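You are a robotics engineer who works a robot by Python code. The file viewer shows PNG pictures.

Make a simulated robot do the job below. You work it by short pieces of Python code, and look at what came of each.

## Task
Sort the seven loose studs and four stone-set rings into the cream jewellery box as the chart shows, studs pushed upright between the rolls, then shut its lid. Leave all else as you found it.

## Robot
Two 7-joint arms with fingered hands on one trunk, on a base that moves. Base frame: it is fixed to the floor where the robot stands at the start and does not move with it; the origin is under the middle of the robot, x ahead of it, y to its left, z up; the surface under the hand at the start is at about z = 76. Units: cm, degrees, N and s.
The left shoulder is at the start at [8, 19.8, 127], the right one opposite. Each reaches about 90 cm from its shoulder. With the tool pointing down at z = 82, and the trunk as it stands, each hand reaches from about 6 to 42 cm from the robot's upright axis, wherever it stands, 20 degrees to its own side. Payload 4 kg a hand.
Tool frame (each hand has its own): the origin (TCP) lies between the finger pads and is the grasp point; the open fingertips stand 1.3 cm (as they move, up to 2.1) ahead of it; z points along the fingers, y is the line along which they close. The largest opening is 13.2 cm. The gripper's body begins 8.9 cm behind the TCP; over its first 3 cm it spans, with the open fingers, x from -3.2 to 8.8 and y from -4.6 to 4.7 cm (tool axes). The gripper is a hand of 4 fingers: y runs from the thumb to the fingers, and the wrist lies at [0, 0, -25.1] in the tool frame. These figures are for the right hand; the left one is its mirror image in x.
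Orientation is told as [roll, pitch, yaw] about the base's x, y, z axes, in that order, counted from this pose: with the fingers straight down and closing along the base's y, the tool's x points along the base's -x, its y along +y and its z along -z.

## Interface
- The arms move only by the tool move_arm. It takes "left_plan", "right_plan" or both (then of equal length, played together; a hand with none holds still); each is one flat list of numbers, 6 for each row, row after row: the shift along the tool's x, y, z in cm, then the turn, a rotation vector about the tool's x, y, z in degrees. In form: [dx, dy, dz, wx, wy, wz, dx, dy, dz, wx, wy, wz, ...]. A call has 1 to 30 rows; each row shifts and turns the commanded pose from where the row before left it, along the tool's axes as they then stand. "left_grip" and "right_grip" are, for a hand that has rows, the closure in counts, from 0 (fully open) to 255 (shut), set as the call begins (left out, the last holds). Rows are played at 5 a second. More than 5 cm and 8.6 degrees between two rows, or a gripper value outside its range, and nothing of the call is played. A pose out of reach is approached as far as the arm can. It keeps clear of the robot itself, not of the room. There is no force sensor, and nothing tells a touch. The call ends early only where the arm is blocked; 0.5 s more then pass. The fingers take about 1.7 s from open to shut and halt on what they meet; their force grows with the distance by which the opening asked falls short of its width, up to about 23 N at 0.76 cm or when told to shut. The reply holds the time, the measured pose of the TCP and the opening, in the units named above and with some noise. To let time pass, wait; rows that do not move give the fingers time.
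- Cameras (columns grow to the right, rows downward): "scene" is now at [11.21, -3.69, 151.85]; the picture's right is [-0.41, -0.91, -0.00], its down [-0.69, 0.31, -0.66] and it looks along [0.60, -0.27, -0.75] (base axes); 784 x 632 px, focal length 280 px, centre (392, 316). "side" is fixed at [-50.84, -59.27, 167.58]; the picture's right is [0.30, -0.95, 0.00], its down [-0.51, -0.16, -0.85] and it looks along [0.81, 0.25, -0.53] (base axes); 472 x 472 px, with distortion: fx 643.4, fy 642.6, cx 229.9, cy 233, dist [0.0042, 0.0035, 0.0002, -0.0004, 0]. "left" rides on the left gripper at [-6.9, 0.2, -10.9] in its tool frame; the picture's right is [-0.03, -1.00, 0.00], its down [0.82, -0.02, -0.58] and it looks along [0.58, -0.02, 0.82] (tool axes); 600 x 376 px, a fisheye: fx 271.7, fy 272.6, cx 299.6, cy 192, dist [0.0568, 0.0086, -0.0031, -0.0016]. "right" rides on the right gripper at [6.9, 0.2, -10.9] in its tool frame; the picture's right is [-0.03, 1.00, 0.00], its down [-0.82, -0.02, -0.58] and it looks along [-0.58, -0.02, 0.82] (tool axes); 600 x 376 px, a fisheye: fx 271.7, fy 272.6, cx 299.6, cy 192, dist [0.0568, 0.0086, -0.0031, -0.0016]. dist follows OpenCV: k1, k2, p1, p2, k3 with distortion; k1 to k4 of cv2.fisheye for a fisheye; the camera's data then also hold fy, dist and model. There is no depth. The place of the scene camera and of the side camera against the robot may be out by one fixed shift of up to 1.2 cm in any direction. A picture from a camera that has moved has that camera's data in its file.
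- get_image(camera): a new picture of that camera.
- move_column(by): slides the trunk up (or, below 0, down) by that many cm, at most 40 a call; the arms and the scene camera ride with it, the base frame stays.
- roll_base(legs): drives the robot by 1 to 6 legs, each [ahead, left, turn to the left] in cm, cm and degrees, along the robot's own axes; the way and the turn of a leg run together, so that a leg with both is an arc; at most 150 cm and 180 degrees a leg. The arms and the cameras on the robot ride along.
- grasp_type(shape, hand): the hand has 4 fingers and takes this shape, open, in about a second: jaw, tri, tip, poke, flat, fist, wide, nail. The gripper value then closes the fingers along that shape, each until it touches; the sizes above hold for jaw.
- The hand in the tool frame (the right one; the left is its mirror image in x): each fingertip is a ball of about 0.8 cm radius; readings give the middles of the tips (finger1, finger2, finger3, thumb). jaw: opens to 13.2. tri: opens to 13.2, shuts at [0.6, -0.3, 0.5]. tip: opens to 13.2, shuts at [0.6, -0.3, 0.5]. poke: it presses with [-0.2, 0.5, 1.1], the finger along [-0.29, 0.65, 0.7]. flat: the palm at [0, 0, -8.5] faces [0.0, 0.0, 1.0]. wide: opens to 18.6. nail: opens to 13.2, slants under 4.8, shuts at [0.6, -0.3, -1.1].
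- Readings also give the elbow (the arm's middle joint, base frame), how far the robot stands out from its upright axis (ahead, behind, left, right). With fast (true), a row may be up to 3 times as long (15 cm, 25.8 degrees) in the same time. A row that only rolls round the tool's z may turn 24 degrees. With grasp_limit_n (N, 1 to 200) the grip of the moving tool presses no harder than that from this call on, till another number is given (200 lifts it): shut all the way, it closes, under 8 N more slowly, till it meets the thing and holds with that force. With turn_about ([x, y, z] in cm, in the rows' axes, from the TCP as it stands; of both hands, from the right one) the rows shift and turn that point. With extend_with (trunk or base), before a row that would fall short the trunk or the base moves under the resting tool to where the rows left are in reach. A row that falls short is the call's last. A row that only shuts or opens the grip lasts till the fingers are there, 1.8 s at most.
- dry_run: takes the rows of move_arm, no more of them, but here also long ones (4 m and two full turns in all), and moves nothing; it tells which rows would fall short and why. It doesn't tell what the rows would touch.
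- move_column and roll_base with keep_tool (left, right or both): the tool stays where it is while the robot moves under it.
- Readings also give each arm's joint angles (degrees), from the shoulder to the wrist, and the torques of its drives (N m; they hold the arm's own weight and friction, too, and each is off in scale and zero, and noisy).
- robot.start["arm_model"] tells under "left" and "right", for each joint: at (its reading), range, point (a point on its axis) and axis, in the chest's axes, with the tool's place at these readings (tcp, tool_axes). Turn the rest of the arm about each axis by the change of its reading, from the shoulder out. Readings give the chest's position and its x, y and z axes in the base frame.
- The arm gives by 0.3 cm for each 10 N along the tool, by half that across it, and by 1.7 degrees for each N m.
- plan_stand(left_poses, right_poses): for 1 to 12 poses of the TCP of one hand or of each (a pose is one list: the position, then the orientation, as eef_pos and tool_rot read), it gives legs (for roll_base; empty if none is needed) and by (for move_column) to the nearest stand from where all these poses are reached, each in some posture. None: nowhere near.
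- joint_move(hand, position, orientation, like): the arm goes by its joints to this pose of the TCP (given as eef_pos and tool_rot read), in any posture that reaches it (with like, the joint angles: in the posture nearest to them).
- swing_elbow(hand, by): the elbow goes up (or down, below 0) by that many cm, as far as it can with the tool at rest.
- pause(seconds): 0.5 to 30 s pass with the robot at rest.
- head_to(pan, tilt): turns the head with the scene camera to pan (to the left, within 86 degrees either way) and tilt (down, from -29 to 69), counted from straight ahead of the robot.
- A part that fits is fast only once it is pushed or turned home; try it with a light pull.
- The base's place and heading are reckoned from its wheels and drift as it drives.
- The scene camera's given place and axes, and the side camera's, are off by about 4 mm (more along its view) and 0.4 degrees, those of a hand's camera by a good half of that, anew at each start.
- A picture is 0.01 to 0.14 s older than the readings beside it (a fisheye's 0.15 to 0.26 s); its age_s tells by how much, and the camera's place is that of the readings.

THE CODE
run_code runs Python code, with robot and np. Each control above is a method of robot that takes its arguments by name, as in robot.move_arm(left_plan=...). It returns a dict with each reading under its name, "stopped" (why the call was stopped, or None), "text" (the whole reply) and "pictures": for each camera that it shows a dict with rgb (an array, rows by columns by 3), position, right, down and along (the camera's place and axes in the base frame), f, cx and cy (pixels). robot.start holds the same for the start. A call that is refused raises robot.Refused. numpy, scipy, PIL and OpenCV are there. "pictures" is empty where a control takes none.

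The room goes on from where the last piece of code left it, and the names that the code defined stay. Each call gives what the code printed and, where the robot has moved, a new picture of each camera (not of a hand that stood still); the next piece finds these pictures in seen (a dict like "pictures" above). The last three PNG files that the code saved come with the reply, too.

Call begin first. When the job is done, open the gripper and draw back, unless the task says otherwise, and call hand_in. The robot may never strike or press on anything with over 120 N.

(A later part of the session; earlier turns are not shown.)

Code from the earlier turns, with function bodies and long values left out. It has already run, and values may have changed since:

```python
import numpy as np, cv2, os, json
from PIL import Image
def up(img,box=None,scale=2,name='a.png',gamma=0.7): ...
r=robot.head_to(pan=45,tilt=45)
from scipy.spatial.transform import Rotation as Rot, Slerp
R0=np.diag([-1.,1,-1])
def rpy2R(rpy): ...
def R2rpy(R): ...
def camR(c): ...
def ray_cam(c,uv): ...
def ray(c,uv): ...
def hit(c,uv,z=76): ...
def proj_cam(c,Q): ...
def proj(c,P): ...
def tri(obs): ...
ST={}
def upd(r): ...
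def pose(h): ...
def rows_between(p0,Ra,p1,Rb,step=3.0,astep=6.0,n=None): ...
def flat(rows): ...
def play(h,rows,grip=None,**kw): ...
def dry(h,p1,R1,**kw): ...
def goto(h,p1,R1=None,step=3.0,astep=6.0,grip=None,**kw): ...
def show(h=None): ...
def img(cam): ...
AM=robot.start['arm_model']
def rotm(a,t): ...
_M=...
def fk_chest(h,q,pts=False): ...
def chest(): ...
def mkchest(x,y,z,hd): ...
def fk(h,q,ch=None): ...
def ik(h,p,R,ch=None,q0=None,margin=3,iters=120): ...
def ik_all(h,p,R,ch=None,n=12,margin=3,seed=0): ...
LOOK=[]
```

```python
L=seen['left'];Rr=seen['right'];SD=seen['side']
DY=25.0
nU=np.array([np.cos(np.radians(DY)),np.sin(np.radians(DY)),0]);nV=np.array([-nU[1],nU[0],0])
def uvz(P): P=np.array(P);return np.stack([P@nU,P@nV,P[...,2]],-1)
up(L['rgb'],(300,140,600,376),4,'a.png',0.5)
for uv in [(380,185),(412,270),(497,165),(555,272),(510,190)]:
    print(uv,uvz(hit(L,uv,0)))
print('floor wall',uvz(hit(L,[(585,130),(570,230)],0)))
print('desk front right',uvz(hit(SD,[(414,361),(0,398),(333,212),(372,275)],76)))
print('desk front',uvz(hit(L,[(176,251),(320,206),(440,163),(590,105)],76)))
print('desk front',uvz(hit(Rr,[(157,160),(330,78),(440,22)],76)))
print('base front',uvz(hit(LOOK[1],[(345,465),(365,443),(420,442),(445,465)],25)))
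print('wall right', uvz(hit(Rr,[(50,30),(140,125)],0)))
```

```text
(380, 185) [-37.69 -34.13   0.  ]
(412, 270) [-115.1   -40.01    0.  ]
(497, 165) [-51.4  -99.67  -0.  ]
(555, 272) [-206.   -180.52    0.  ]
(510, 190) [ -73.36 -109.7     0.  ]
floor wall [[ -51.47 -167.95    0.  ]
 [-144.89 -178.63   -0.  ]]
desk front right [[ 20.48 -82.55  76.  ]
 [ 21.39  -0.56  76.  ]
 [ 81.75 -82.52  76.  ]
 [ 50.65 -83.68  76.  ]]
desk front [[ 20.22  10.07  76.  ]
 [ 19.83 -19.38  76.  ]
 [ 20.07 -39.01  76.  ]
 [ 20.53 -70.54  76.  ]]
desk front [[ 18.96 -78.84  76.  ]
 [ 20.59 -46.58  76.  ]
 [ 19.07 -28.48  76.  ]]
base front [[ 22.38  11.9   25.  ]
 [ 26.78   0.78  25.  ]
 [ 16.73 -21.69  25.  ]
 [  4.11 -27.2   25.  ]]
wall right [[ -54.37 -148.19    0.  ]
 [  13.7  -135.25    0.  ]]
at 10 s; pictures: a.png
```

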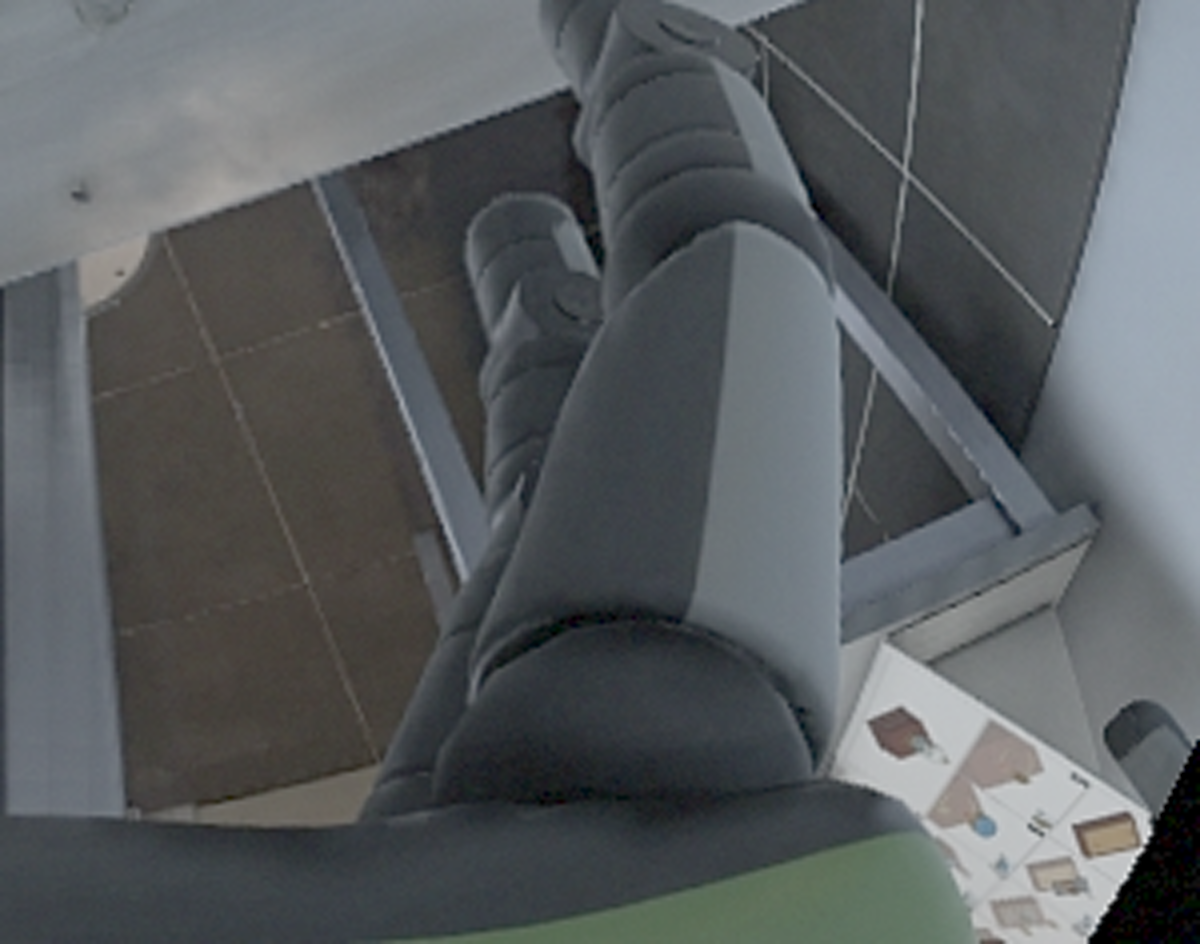

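```python
r=upd(robot.roll_base(legs=[[0,0,24.7]],keep_tool='both'));print(r['text'])
upd(robot.head_to(pan=0,tilt=45))
c=img('scene');up(c['rgb'],(100,250,450,550),4,'a.png')
```

```text
time_s: 11.6
left_eef_pos: [45.62, -5.42, 98.44]
left_tool_rot: [0.2, 0.1, -0.1]
left_width: 13.17
left_shape: jaw
left_fingertips: [[-1.81, 7.4, 0.5], [1.79, 7.35, 0.51], [1.83, -7.46, 0.51], [-1.77, -7.48, 0.46]]
left_joint angles: [-37.2, 10.2, 36.0, 70.7, 109.7, 159.6, -126.8]
left_joint torques: [-0.32, 13.68, 10.94, 6.52, -0.02, 0.04, -0.11]
left_elbow: [21.62, 10.17, 113.28]
right_eef_pos: [37.17, -37.85, 104.6]
right_tool_rot: [0.2, 0.1, -0.1]
right_width: 13.17
right_shape: jaw
right_fingertips: [[1.76, 7.38, 0.58], [-1.8, 7.39, 0.5], [-1.87, -7.42, 0.57], [1.78, -7.43, 0.5]]
right_joint angles: [37.5, -40.6, 93.7, 64.7, 106.5, 163.2, -17.3]
right_joint torques: [-1.33, 5.93, 16.18, 6.04, -0.16, -0.01, 0.1]
right_elbow: [12.86, -21.81, 118.74]
trunk travel left (down, up): [-79.6, 4.4]
robot x, y, heading: [-0.1, 0.23, 3.7]
stands out: [54.7, 27.5, 29.1, 48.6]
chest position: [0.21, -0.22, 138.7]
chest axes: [[0.9981, 0.0624, -0.0016], [-0.0624, 0.9981, 0.0012], [0.0017, -0.0011, 1.0]]
head pan, tilt: [85.0, 50.0]
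cut short: leg 1
at 14 s; pictures: scene, side, a.png
```

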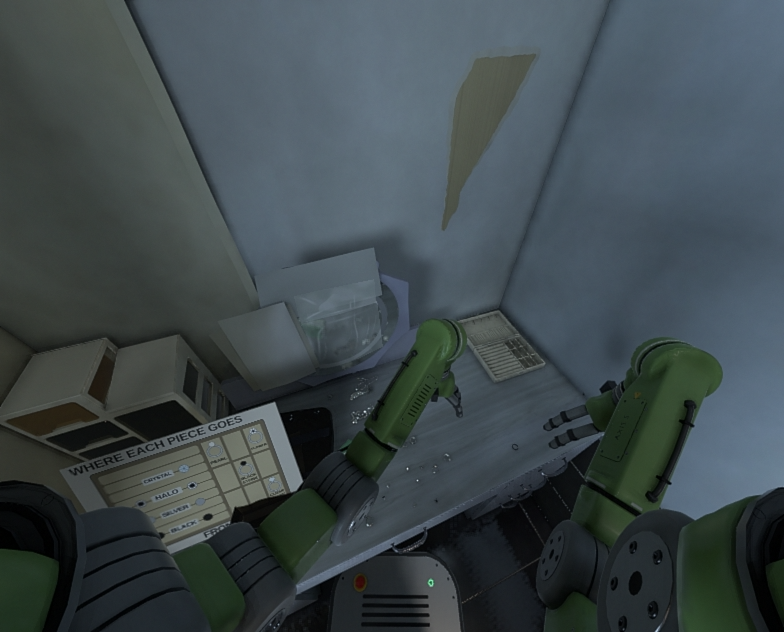

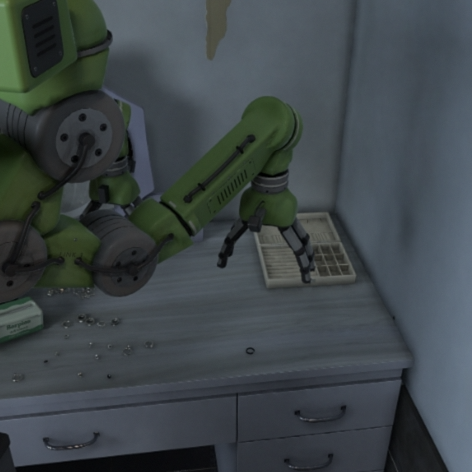

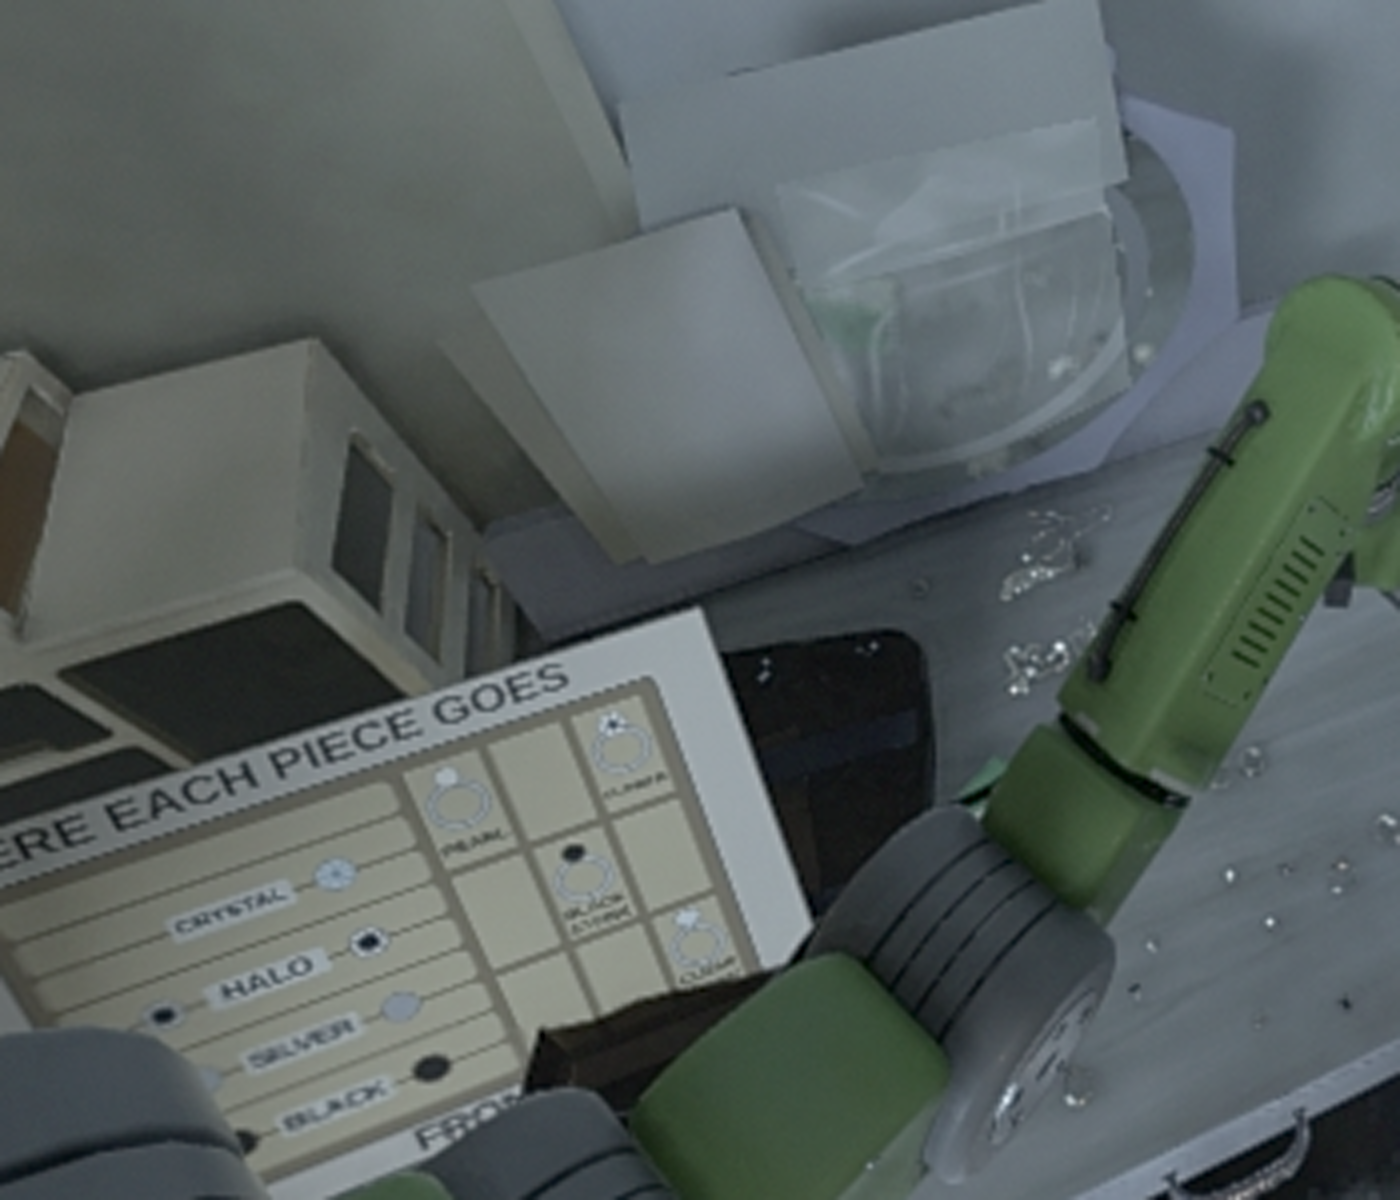

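```python
def D(u,v,z): return u*nU+v*nV+np.array([0,0,z])
print('TL',uvz(hit(c,(62,468),98.9)),'TR',uvz(hit(c,(274,402),98.9)))
CAMP={'left':np.array([-6.9,0.2,-10.9]),'right':np.array([6.9,0.2,-10.9])}
def cam_from_tool(h,p_,R_):
    c0=robot.start['pictures'][h]
    pp=np.array(robot.start[h+'_eef_pos']);RR=rpy2R(robot.start[h+'_tool_rot'])
    Rc=R_@RR.T@camR(c0)
    d=dict(c0);d.pop('rgb');d['position']=p_+R_@CAMP[h];d['right'],d['down'],d['along']=Rc.T
    return d
def Rtool(zdir,xdir):
    z=np.array(zdir,float);z/=np.linalg.norm(z);x=np.array(xdir,float);x=x-z*(x@z);x/=np.linalg.norm(x)
    return np.array([x,np.cross(z,x),z]).T
CC=D(47,29,87);cn=-0.85*nU+np.array([0,0,0.53])
rs=np.random.RandomState(1);res=[]
m=_M['left']
for i in range(40000):
    q=rs.uniform(m['rng'][:,0]+6,m['rng'][:,1]-6)
    q[0]=rs.uniform(-50,70);q[1]=rs.uniform(-60,30);q[3]=rs.uniform(2,120)
    p_,R_=fk('left',q)
    if not(92<p_[2]<115) or (p_-CC)@cn<14 or (p_-CC)@cn>35: continue
    cc=cam_from_tool('left',p_,R_);d=CC-cc['position'];dist=np.linalg.norm(d)
    uv=proj(cc,CC)
    if abs(uv[0]-300)<50 and 60<uv[1]<220 and dist<48:
        res.append((dist/max(0.01,(-d/dist)@cn),dist,uv,q,p_,R_))
res.sort(key=lambda a:a[0])
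for a in res[:12]: print(round(a[0],1),round(a[1],1),a[2],a[3].round(0),uvz(a[4]),R2rpy(a[5]).round(0),a[5][:,2])
```

```text
TL [55.14 53.96 98.9 ] TR [54.46 10.46 98.9 ]
16.5 14.8 [340.55 209.74] [  45.  -51.   49.   65. -111.  -83.   88.] [ 35.65  43.02 104.47] [146.  59.  59.] [-0.1   0.9   0.43]
17.4 15.3 [297.45 143.06] [  17.  -53.   41.   80.   16.   93. -158.] [ 40.92  30.37 111.32] [164.  53.  57.] [0.19 0.79 0.58]
18.3 15.7 [250.54 120.41] [  34.  -45.   57.   23.   17.  128. -108.] [25.71 40.36 95.07] [118.  25.  35.] [-0.34  0.84  0.43]
19.2 15.3 [331.62 215.31] [  34.  -33.   77.    9.  -31. -146. -160.] [28.74 42.28 99.07] [103. -15.  51.] [-0.8   0.56  0.22]
19.6 15.8 [279.12 192.3 ] [  44.  -49.   58.   49. -157. -104.   74.] [ 45.62  24.01 112.45] [-147.   17.   99.] [0.51 0.32 0.8 ]
21.9 20.5 [346.71 137.7 ] [  48.  -28.   21.   41.  -70. -148. -131.] [19.82 37.87 95.75] [133. -18.  14.] [-0.38  0.66  0.65]
22.4 21.7 [265.35 155.86] [  28.  -46.   18.   84. -129. -122.   89.] [ 31.16  21.45 112.75] [-167.   24.   81.] [0.28 0.36 0.89]
22.9 17.4 [303.96 195.46] [ 61. -15.  22.  60. -82. 141. -33.] [ 43.38  25.57 114.21] [166.  21. -60.] [ 0.39 -0.17  0.91]
23.0 17.9 [298.79 166.41] [  57.  -27.  -16.  102.  -86.  109. -136.] [ 38.88   8.76 103.81] [-126.   22.   68.] [ 0.84 -0.09  0.54]
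23.3 20.1 [300.18 191.84] [ 45. -58.  79.  43. -87. -94.  51.] [ 33.14  47.9  105.86] [-152.   72.  146.] [-0.43  0.86  0.28]
27.4 20.4 [329.66 194.64] [  63.  -53.   52.   69. -114.  132. -164.] [ 40.44   8.71 108.63] [-118.   -8.   66.] [ 0.78 -0.42  0.46]
28.8 23.5 [316.07 202.3 ] [  20.  -19.  -10.   72. -144. -149.   64.] [ 30.56   5.1  102.96] [-152.  -16.   92.] [ 0.47 -0.22  0.85]
at 14 s; pictures: none, as the robot has not moved
```

```python
r=upd(robot.roll_base(legs=[[0,0,21.3]]));print(r['text'].split('trunk travel')[1]);show()
upd(robot.head_to(pan=-10,tilt=25))
c=img('scene');up(c['rgb'],(50,380,400,632),4,'a.png')
```

```text
left (down, up): [-79.6, 4.4]
robot x, y, heading: [-0.13, 0.15, 24.7]
stands out: [54.7, 27.5, 29.3, 48.5]
chest position: [0.27, 0.1, 138.66]
chest axes: [[0.9075, 0.4201, -0.002], [-0.4201, 0.9075, 0.0002], [0.0019, 0.0007, 1.0]]
head pan, tilt: [0.1, 45.0]
left [44.36, 11.55, 98.49] [0.0, 0.1, 21.1] w 13.17 q [-37.1, 10.1, 36.0, 70.8, 109.8, 159.6, -126.7] elb [16.17, 17.67, 113.29]
right [48.17, -21.7, 104.57] [-0.1, 0.2, 21.2] w 13.17 q [37.4, -40.6, 93.8, 64.6, 106.4, 163.2, -17.3] elb [20.26, -15.85, 118.59]
at 16 s; pictures: scene, right, left, side, a.png
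```

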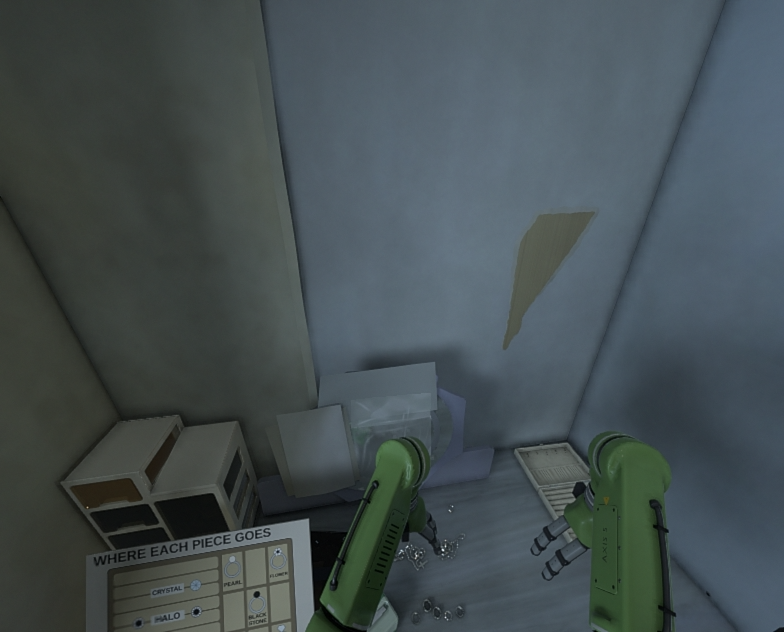

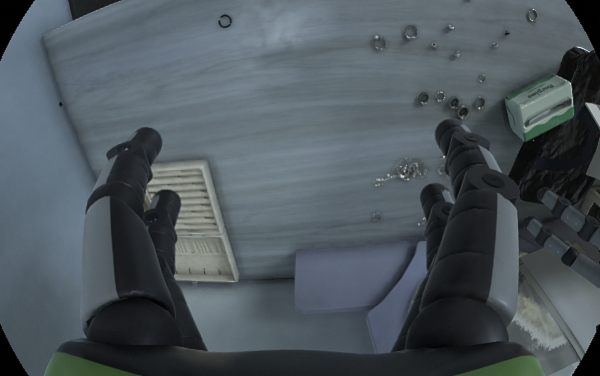

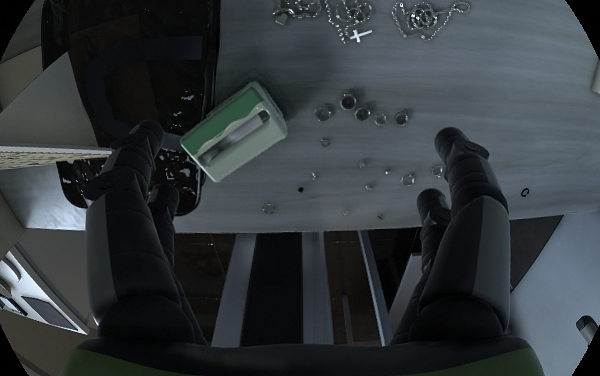

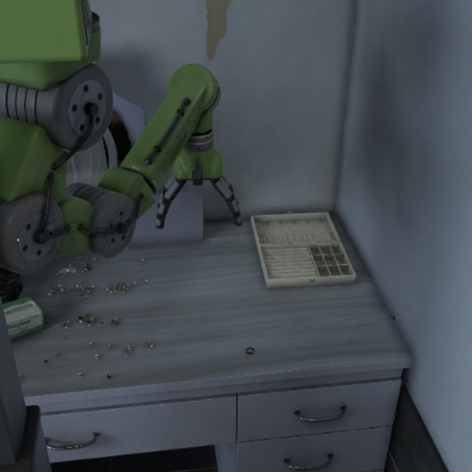

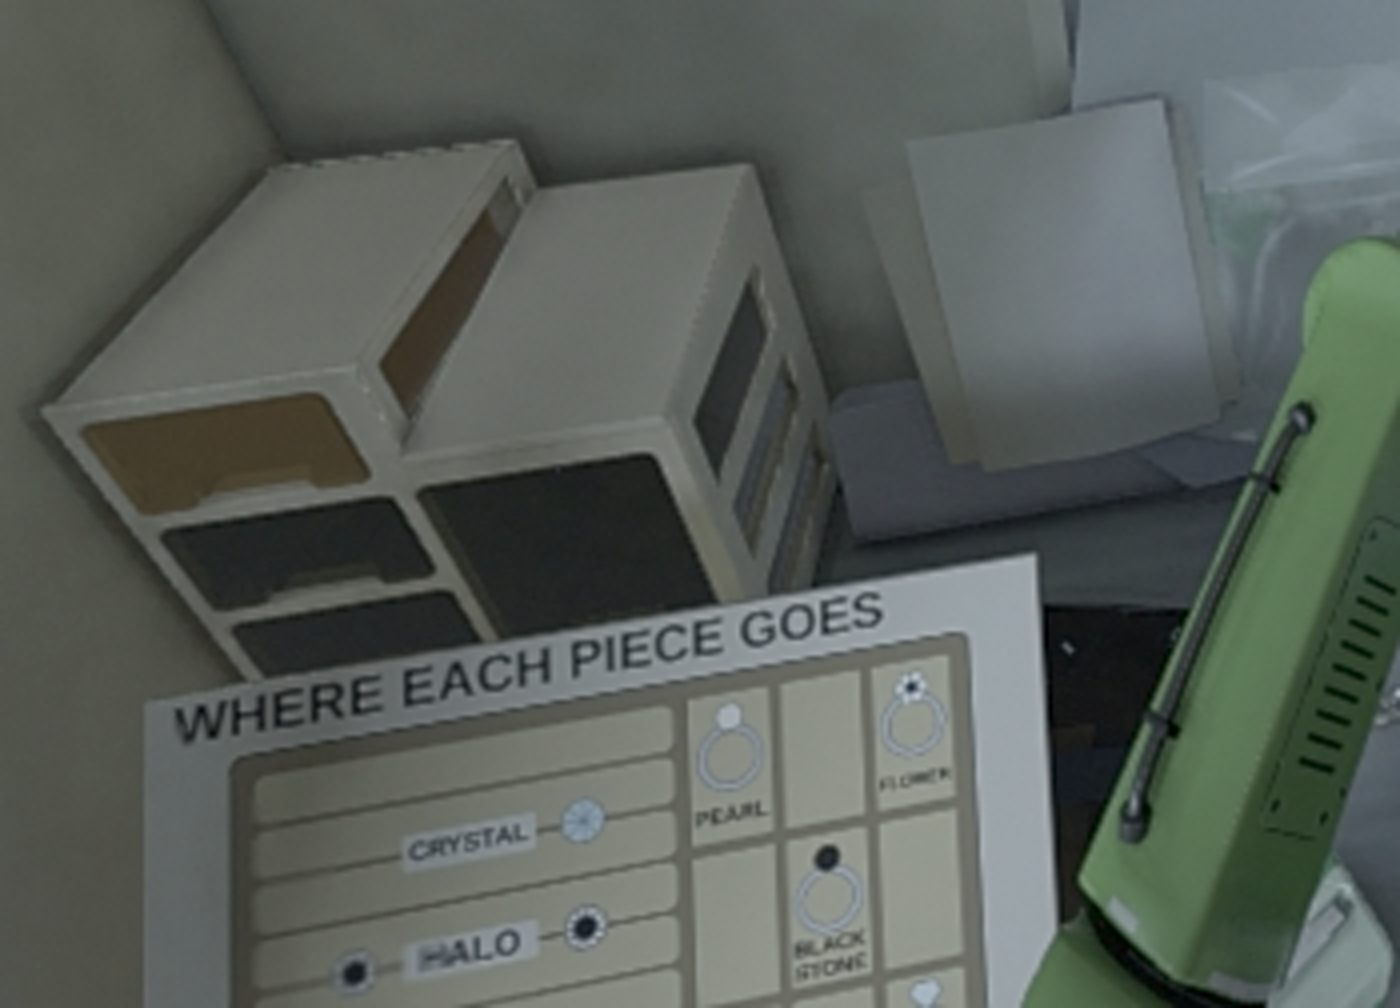

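```python
def rect(c,O,ex,ey,w,h,ppc,rgb=None):
    xs=(np.arange(int(w*ppc))+.5)/ppc;ys=(np.arange(int(h*ppc))+.5)/ppc
    P=np.array(O)[None,None]+xs[None,:,None]*np.array(ex)+ys[:,None,None]*np.array(ey)
    uv=proj(c,P).astype(np.float32)
    return cv2.remap(c['rgb'] if rgb is None else rgb,uv[...,0],uv[...,1],cv2.INTER_CUBIC)
def gam(a,g=0.7): return (255*(np.clip(a,0,255)/255.0)**g).astype(np.uint8)
def save(a,n='a.png'): Image.fromarray(np.clip(a,0,255).astype(np.uint8)).save(n)
CH=[]
for pan,tilt in ((-10,38),(10,38)):
    upd(robot.head_to(pan=pan,tilt=tilt));CH.append(img('scene'))
ey=(D(40.7,0,76)-D(54.7,0,98.9));ey/=np.linalg.norm(ey)
save(np.vstack([gam(rect(c_,D(54.7,56,98.9)-ey*1.5,-nV,ey,48,31,20)) for c_ in CH]))
```

```text
at 19 s; pictures: scene, side, a.png
```

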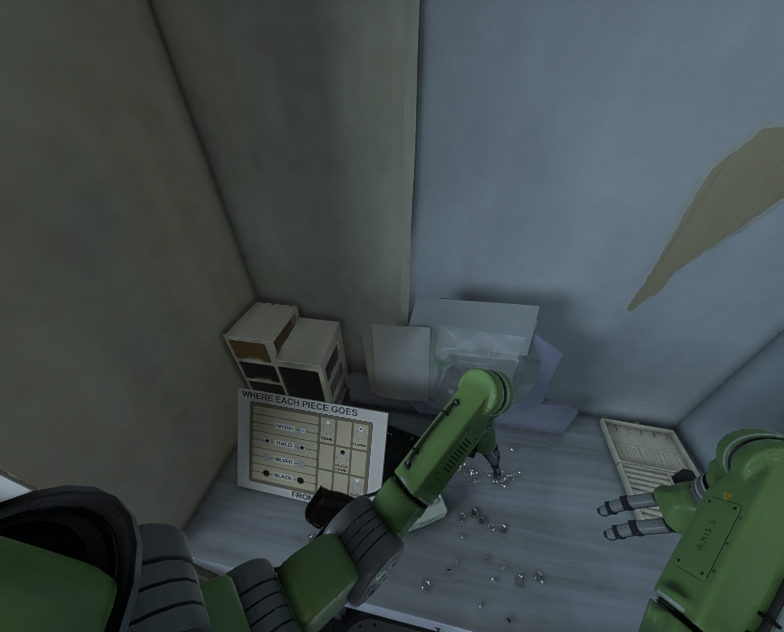

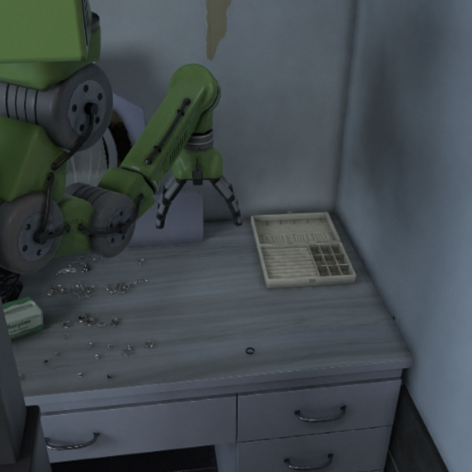

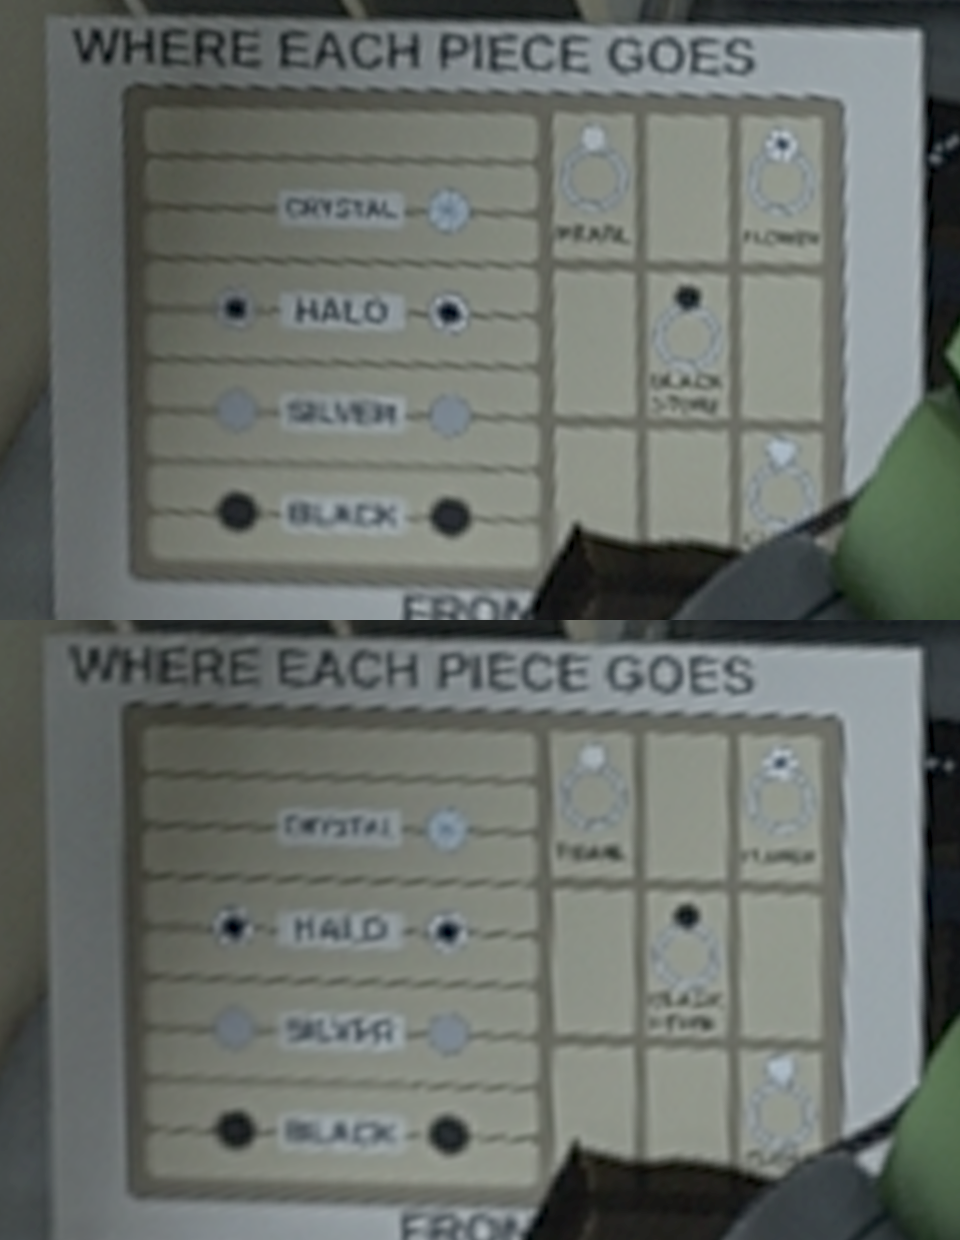

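```python
L2=img('left')
def bearing_x(obs):
    A=np.zeros((2,2));b=np.zeros(2)
    for c_,uv in obs:
        d=ray(c_,uv)[0][:2];d/=np.linalg.norm(d);M=np.eye(2)-np.outer(d,d);A+=M;b+=M@c_['position'][:2]
    return np.r_[np.linalg.solve(A,b),0]
print(uvz(bearing_x([(L,(398,235)),(L2,(366,275))])))
up(L2['rgb'],(300,200,600,376),4,'a.png',0.5)
for q in ([60,60,30,60,0,0,0],[20,70,20,90,0,0,0],[45,20,60,90,0,0,0]):
    p_,R_,P,A=fk_chest('left',q,True);print(q,p_,P[2:6].round(0).tolist())
```

```text
[-44.37 -33.85   0.  ]
[60, 60, 30, 60, 0, 0, 0] [38.86 73.87 41.61] [[15.0, 32.0, -8.0], [23.0, 47.0, -5.0], [27.0, 54.0, 2.0], [33.0, 63.0, 20.0]]
[20, 70, 20, 90, 0, 0, 0] [41.7  32.31 53.56] [[23.0, 25.0, -6.0], [38.0, 31.0, -2.0], [42.0, 32.0, 8.0], [42.0, 32.0, 28.0]]
[45, 20, 60, 90, 0, 0, 0] [33.26 45.46 39.06] [[12.0, 24.0, -16.0], [24.0, 36.0, -15.0], [28.0, 40.0, -6.0], [30.0, 42.0, 14.0]]
at 19 s; pictures: a.png
```

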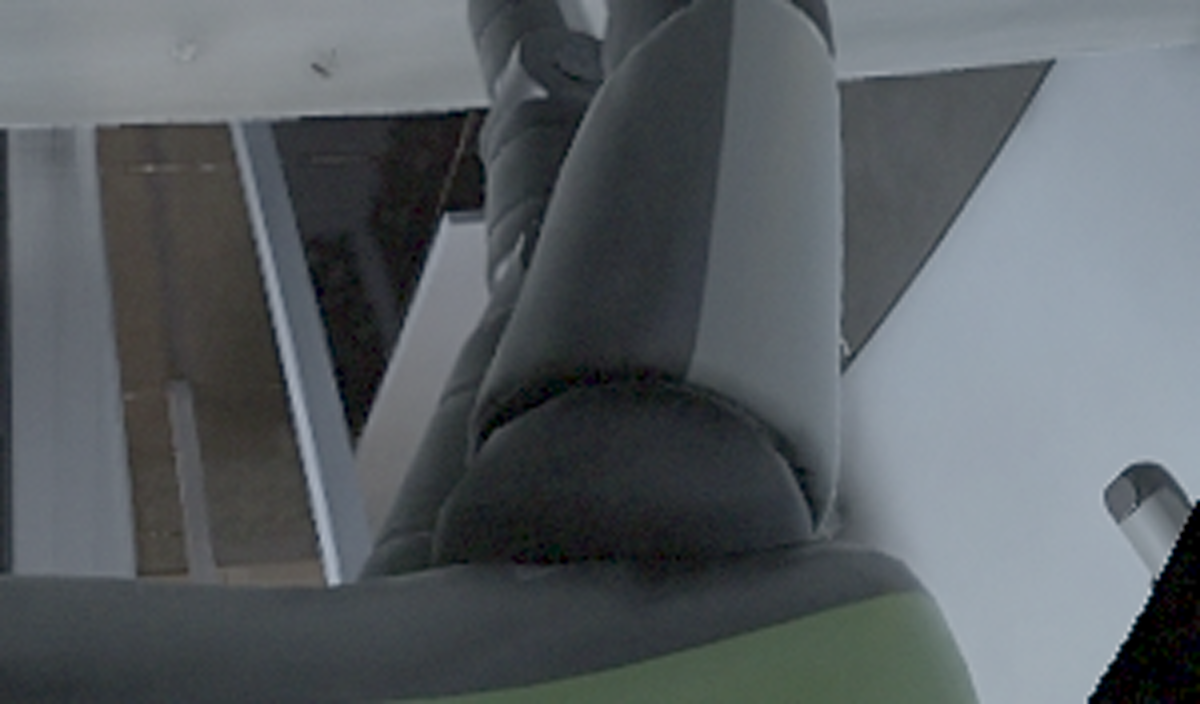

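```python
upd(robot.head_to(pan=-10,tilt=55))
r=upd(robot.roll_base(legs=[[3,-14,0]]));print(r['text'].split('trunk travel')[1]);show()
print(uvz(chest()[0]))
```

```text
left (down, up): [-79.6, 4.4]
robot x, y, heading: [8.86, -11.79, 24.5]
stands out: [54.7, 27.5, 28.9, 48.7]
chest position: [9.29, -12.03, 138.6]
chest axes: [[0.9091, 0.4166, -0.002], [-0.4166, 0.9091, 0.0025], [0.0029, -0.0015, 1.0]]
head pan, tilt: [-10.0, 55.0]
left [53.52, -0.78, 98.34] [0.2, 0.1, 20.9] w 13.17 q [-37.1, 10.1, 36.1, 70.7, 109.7, 159.6, -126.8] elb [24.97, 5.66, 113.17]
right [57.18, -33.93, 104.51] [0.2, 0.1, 21.0] w 13.17 q [37.4, -40.7, 93.8, 64.7, 106.5, 163.2, -17.3] elb [28.9, -27.54, 118.65]
[  3.34 -14.83 138.6 ]
at 22 s; pictures: scene, right, left, side
```

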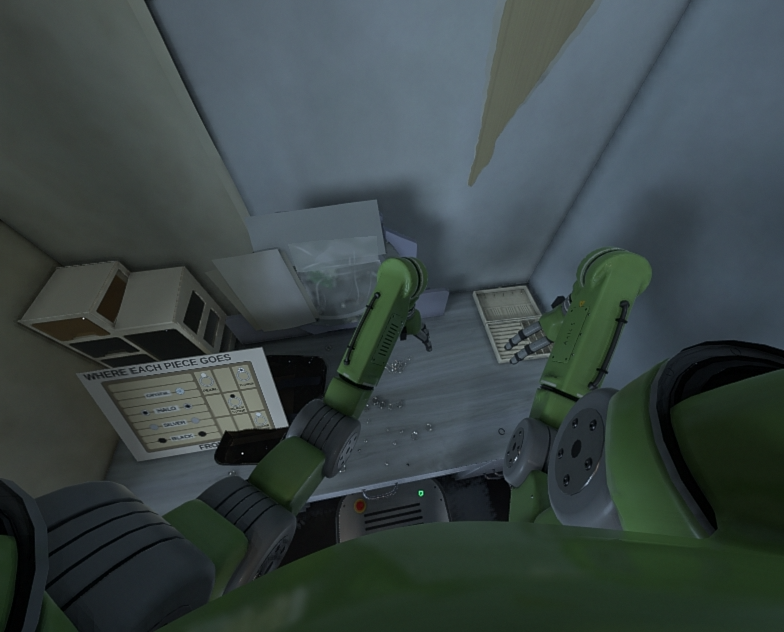

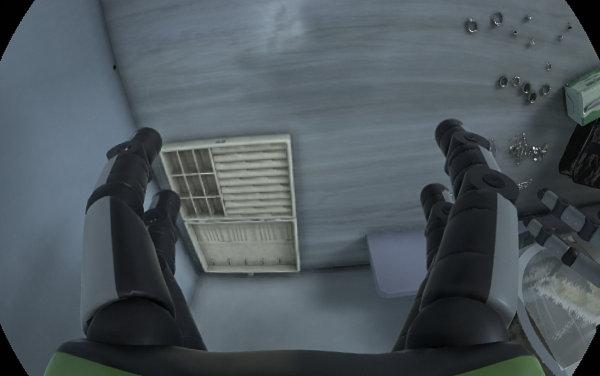

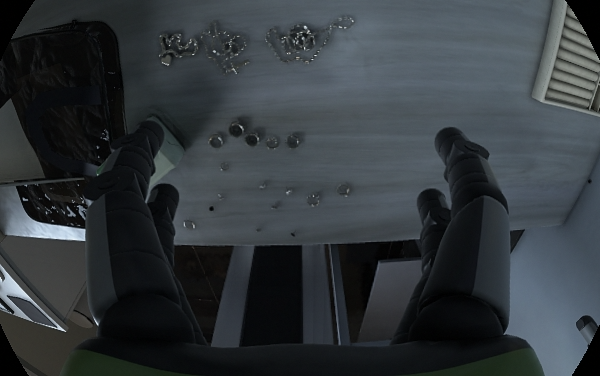

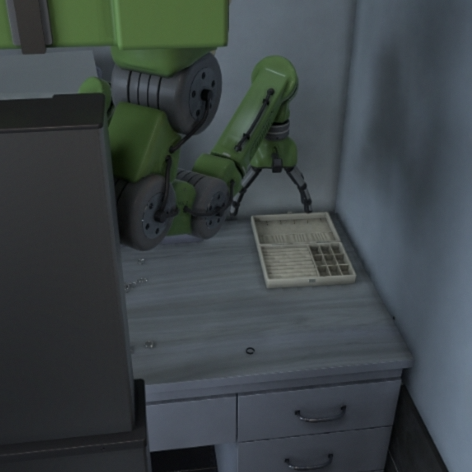

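```python
def RD(yaw=0,tilt=0,roll=0):
    return Rot.from_euler('xyz',[roll,-tilt,DY+yaw],degrees=True).as_matrix()@R0
def avg(cam,n=4):
    cs=[img(cam) for _ in range(n)]
    c_=dict(cs[-1]);c_['rgb']=np.mean([x['rgb'].astype(np.float32) for x in cs],0)
    for k in('position','right','down','along'): c_[k]=np.mean([x[k] for x in cs],0)
    return c_
def ortho(c_,u0,u1,v0,v1,z=76,ppc=40,grid=True,g=0.7,gain=1.0):
    # up = +u, left = +v
    a=gam(gain*rect(c_,D(u1,v1,z),-nV,-nU,v1-v0,u1-u0,ppc),g).copy()
    if grid:
        stp=1 if ppc>=45 else 2
        for u in range(int(np.ceil(u0)),int(u1)+1):
            if u%stp: continue
            y=int((u1-u)*ppc);cv2.line(a,(0,y),(8,y),(255,255,0),1);cv2.putText(a,str(u),(10,y+4),0,0.4,(255,255,0),1)
        for v in range(int(np.ceil(v0)),int(v1)+1):
            if v%stp: continue
            x=int((v1-v)*ppc);cv2.line(a,(x,0),(x,8),(255,255,0),1);cv2.putText(a,str(v),(x-12,20),0,0.4,(255,255,0),1)
    return a
for P in (D(36,-20,84),D(30,-20,81),D(30,-10,82)):
    print(dry('left',P,RD(0)).split('\n')[0])
goto('left',D(38,-20,86),RD(0));robot.pause(seconds=0.5)
LA=avg('left');save(ortho(LA,21,47,-34,0,76,40));show('left')
```

```text
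every row is in reach
every row is in reach
every row is in reach
left [42.63, -1.95, 85.87] [-0.2, 0.2, 24.7] w 13.17 q [-42.4, -5.6, 20.0, 90.2, 132.1, 131.9, -95.5] elb [13.62, 7.93, 107.1]
at 25 s; pictures: scene, left, side, a.png
```

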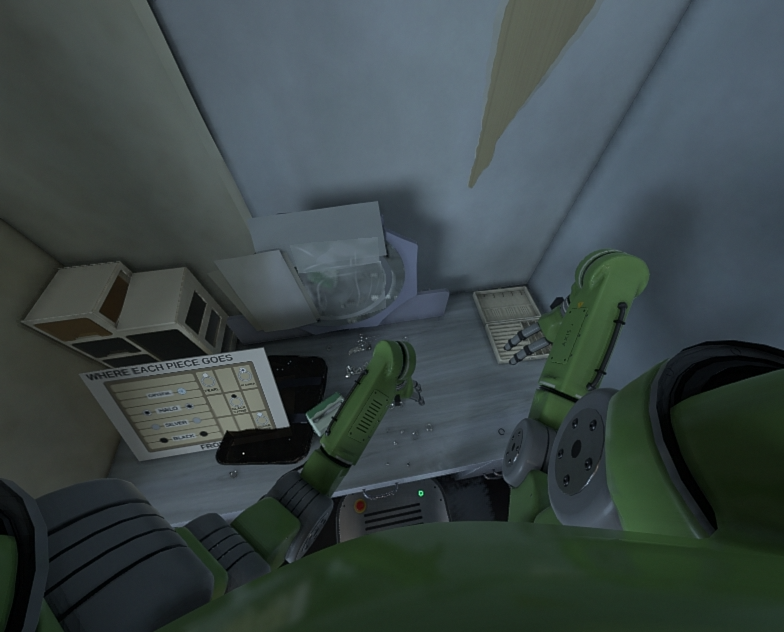

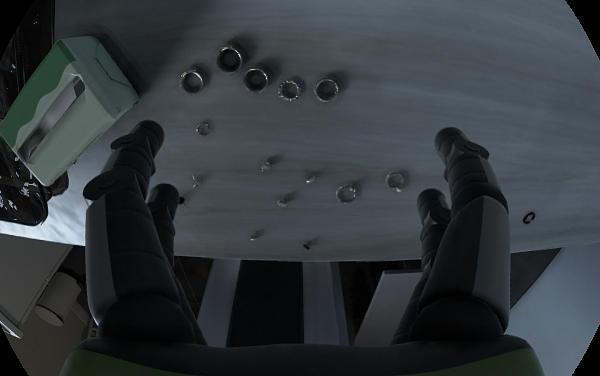

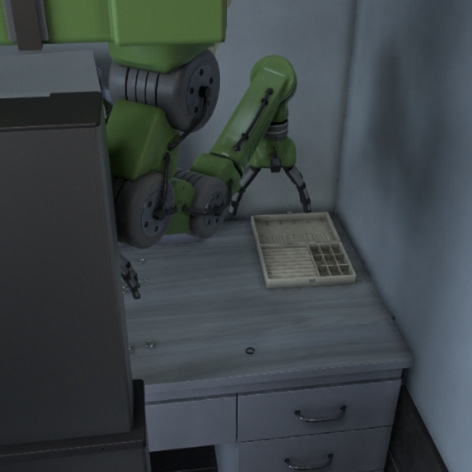

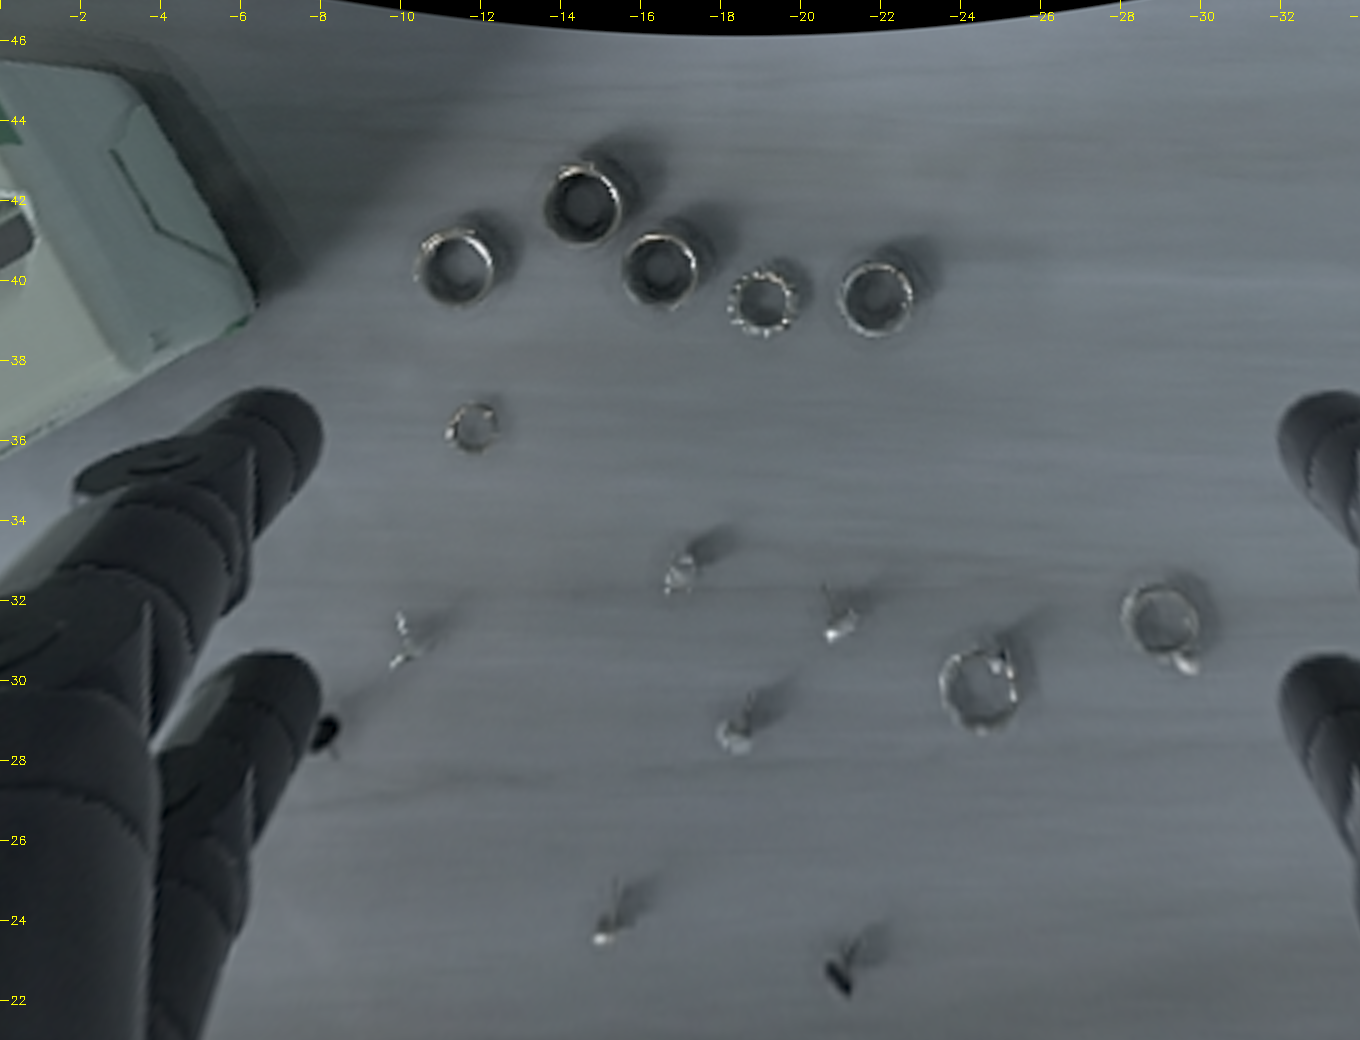

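```python
def settle(t=0.5): upd(robot.pause(seconds=t))
goto('left',D(29,-22,81),RD(0));settle()
LB=avg('left',6);save(ortho(LB,20,37,-33,-12,76.3,65));show('left')
```

```text
left [35.62, -7.63, 81.13] [0.1, -0.4, 25.2] w 13.17 q [-56.6, -10.2, 13.9, 93.5, 138.6, 120.2, -73.7] elb [9.41, 8.63, 106.1]
at 26 s; pictures: scene, left, side, a.png
```

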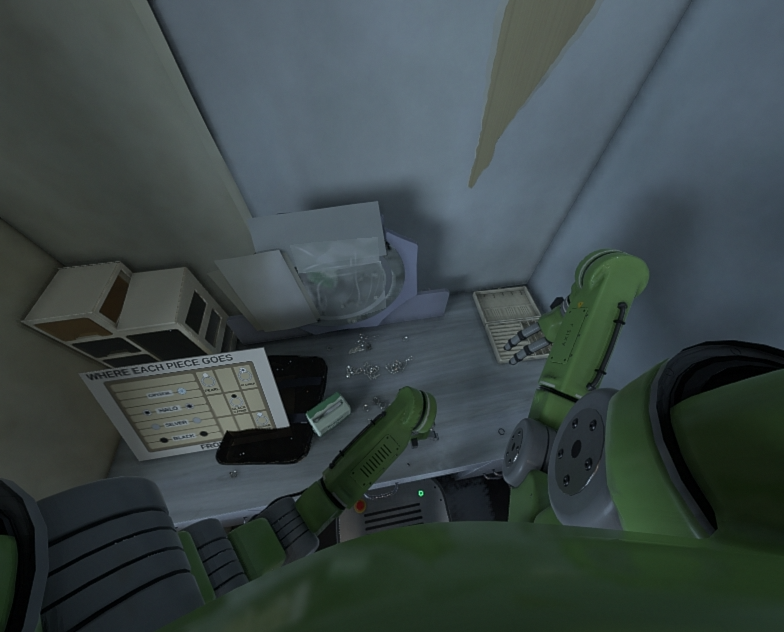

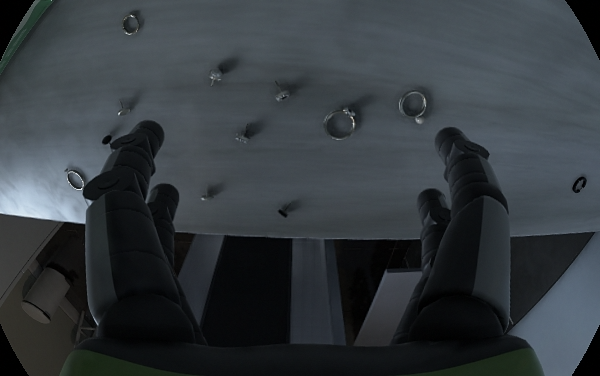

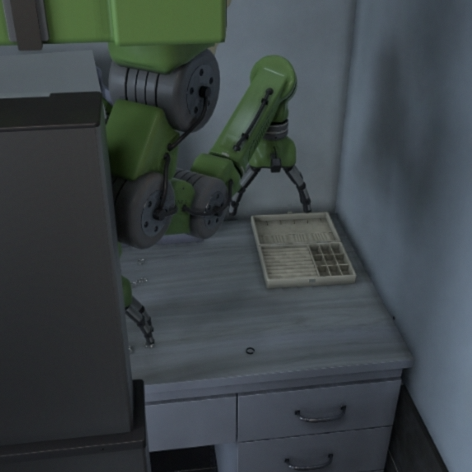

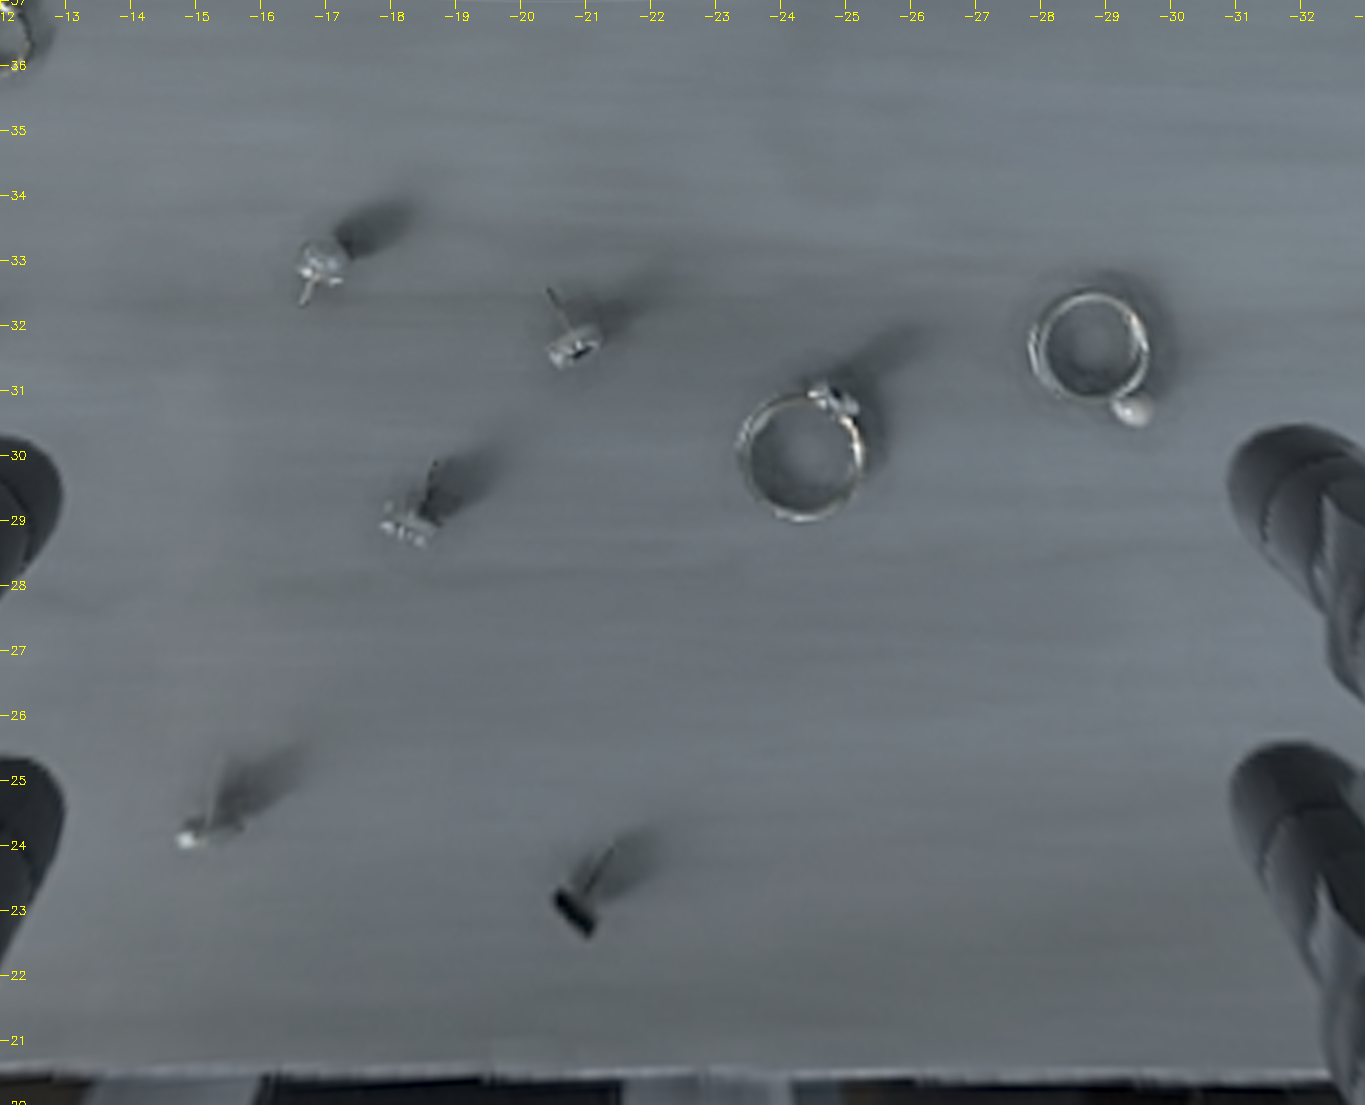

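```python
goto('left',D(29,-22,84),RD(0))
goto('left',D(25,-7,84),RD(0));goto('left',D(25,-7,81.5),RD(0));settle()
LC=avg('left',6);save(ortho(LC,20,34,-19,3,76.3,60));show('left')
sc=img('scene');print(uvz(hit(sc,(233,473),76.3)))
up(sc['rgb'],(100,320,560,540),3,'b.png')
```

```text
left [25.76, 4.36, 81.69] [0.4, 0.3, 24.9] w 13.17 q [-40.8, -35.0, 15.2, 113.8, 141.4, 115.8, -87.6] elb [-3.86, 12.98, 108.45]
[30.3 24.9 76.3]
at 30 s; pictures: scene, left, side, a.png, b.png
```

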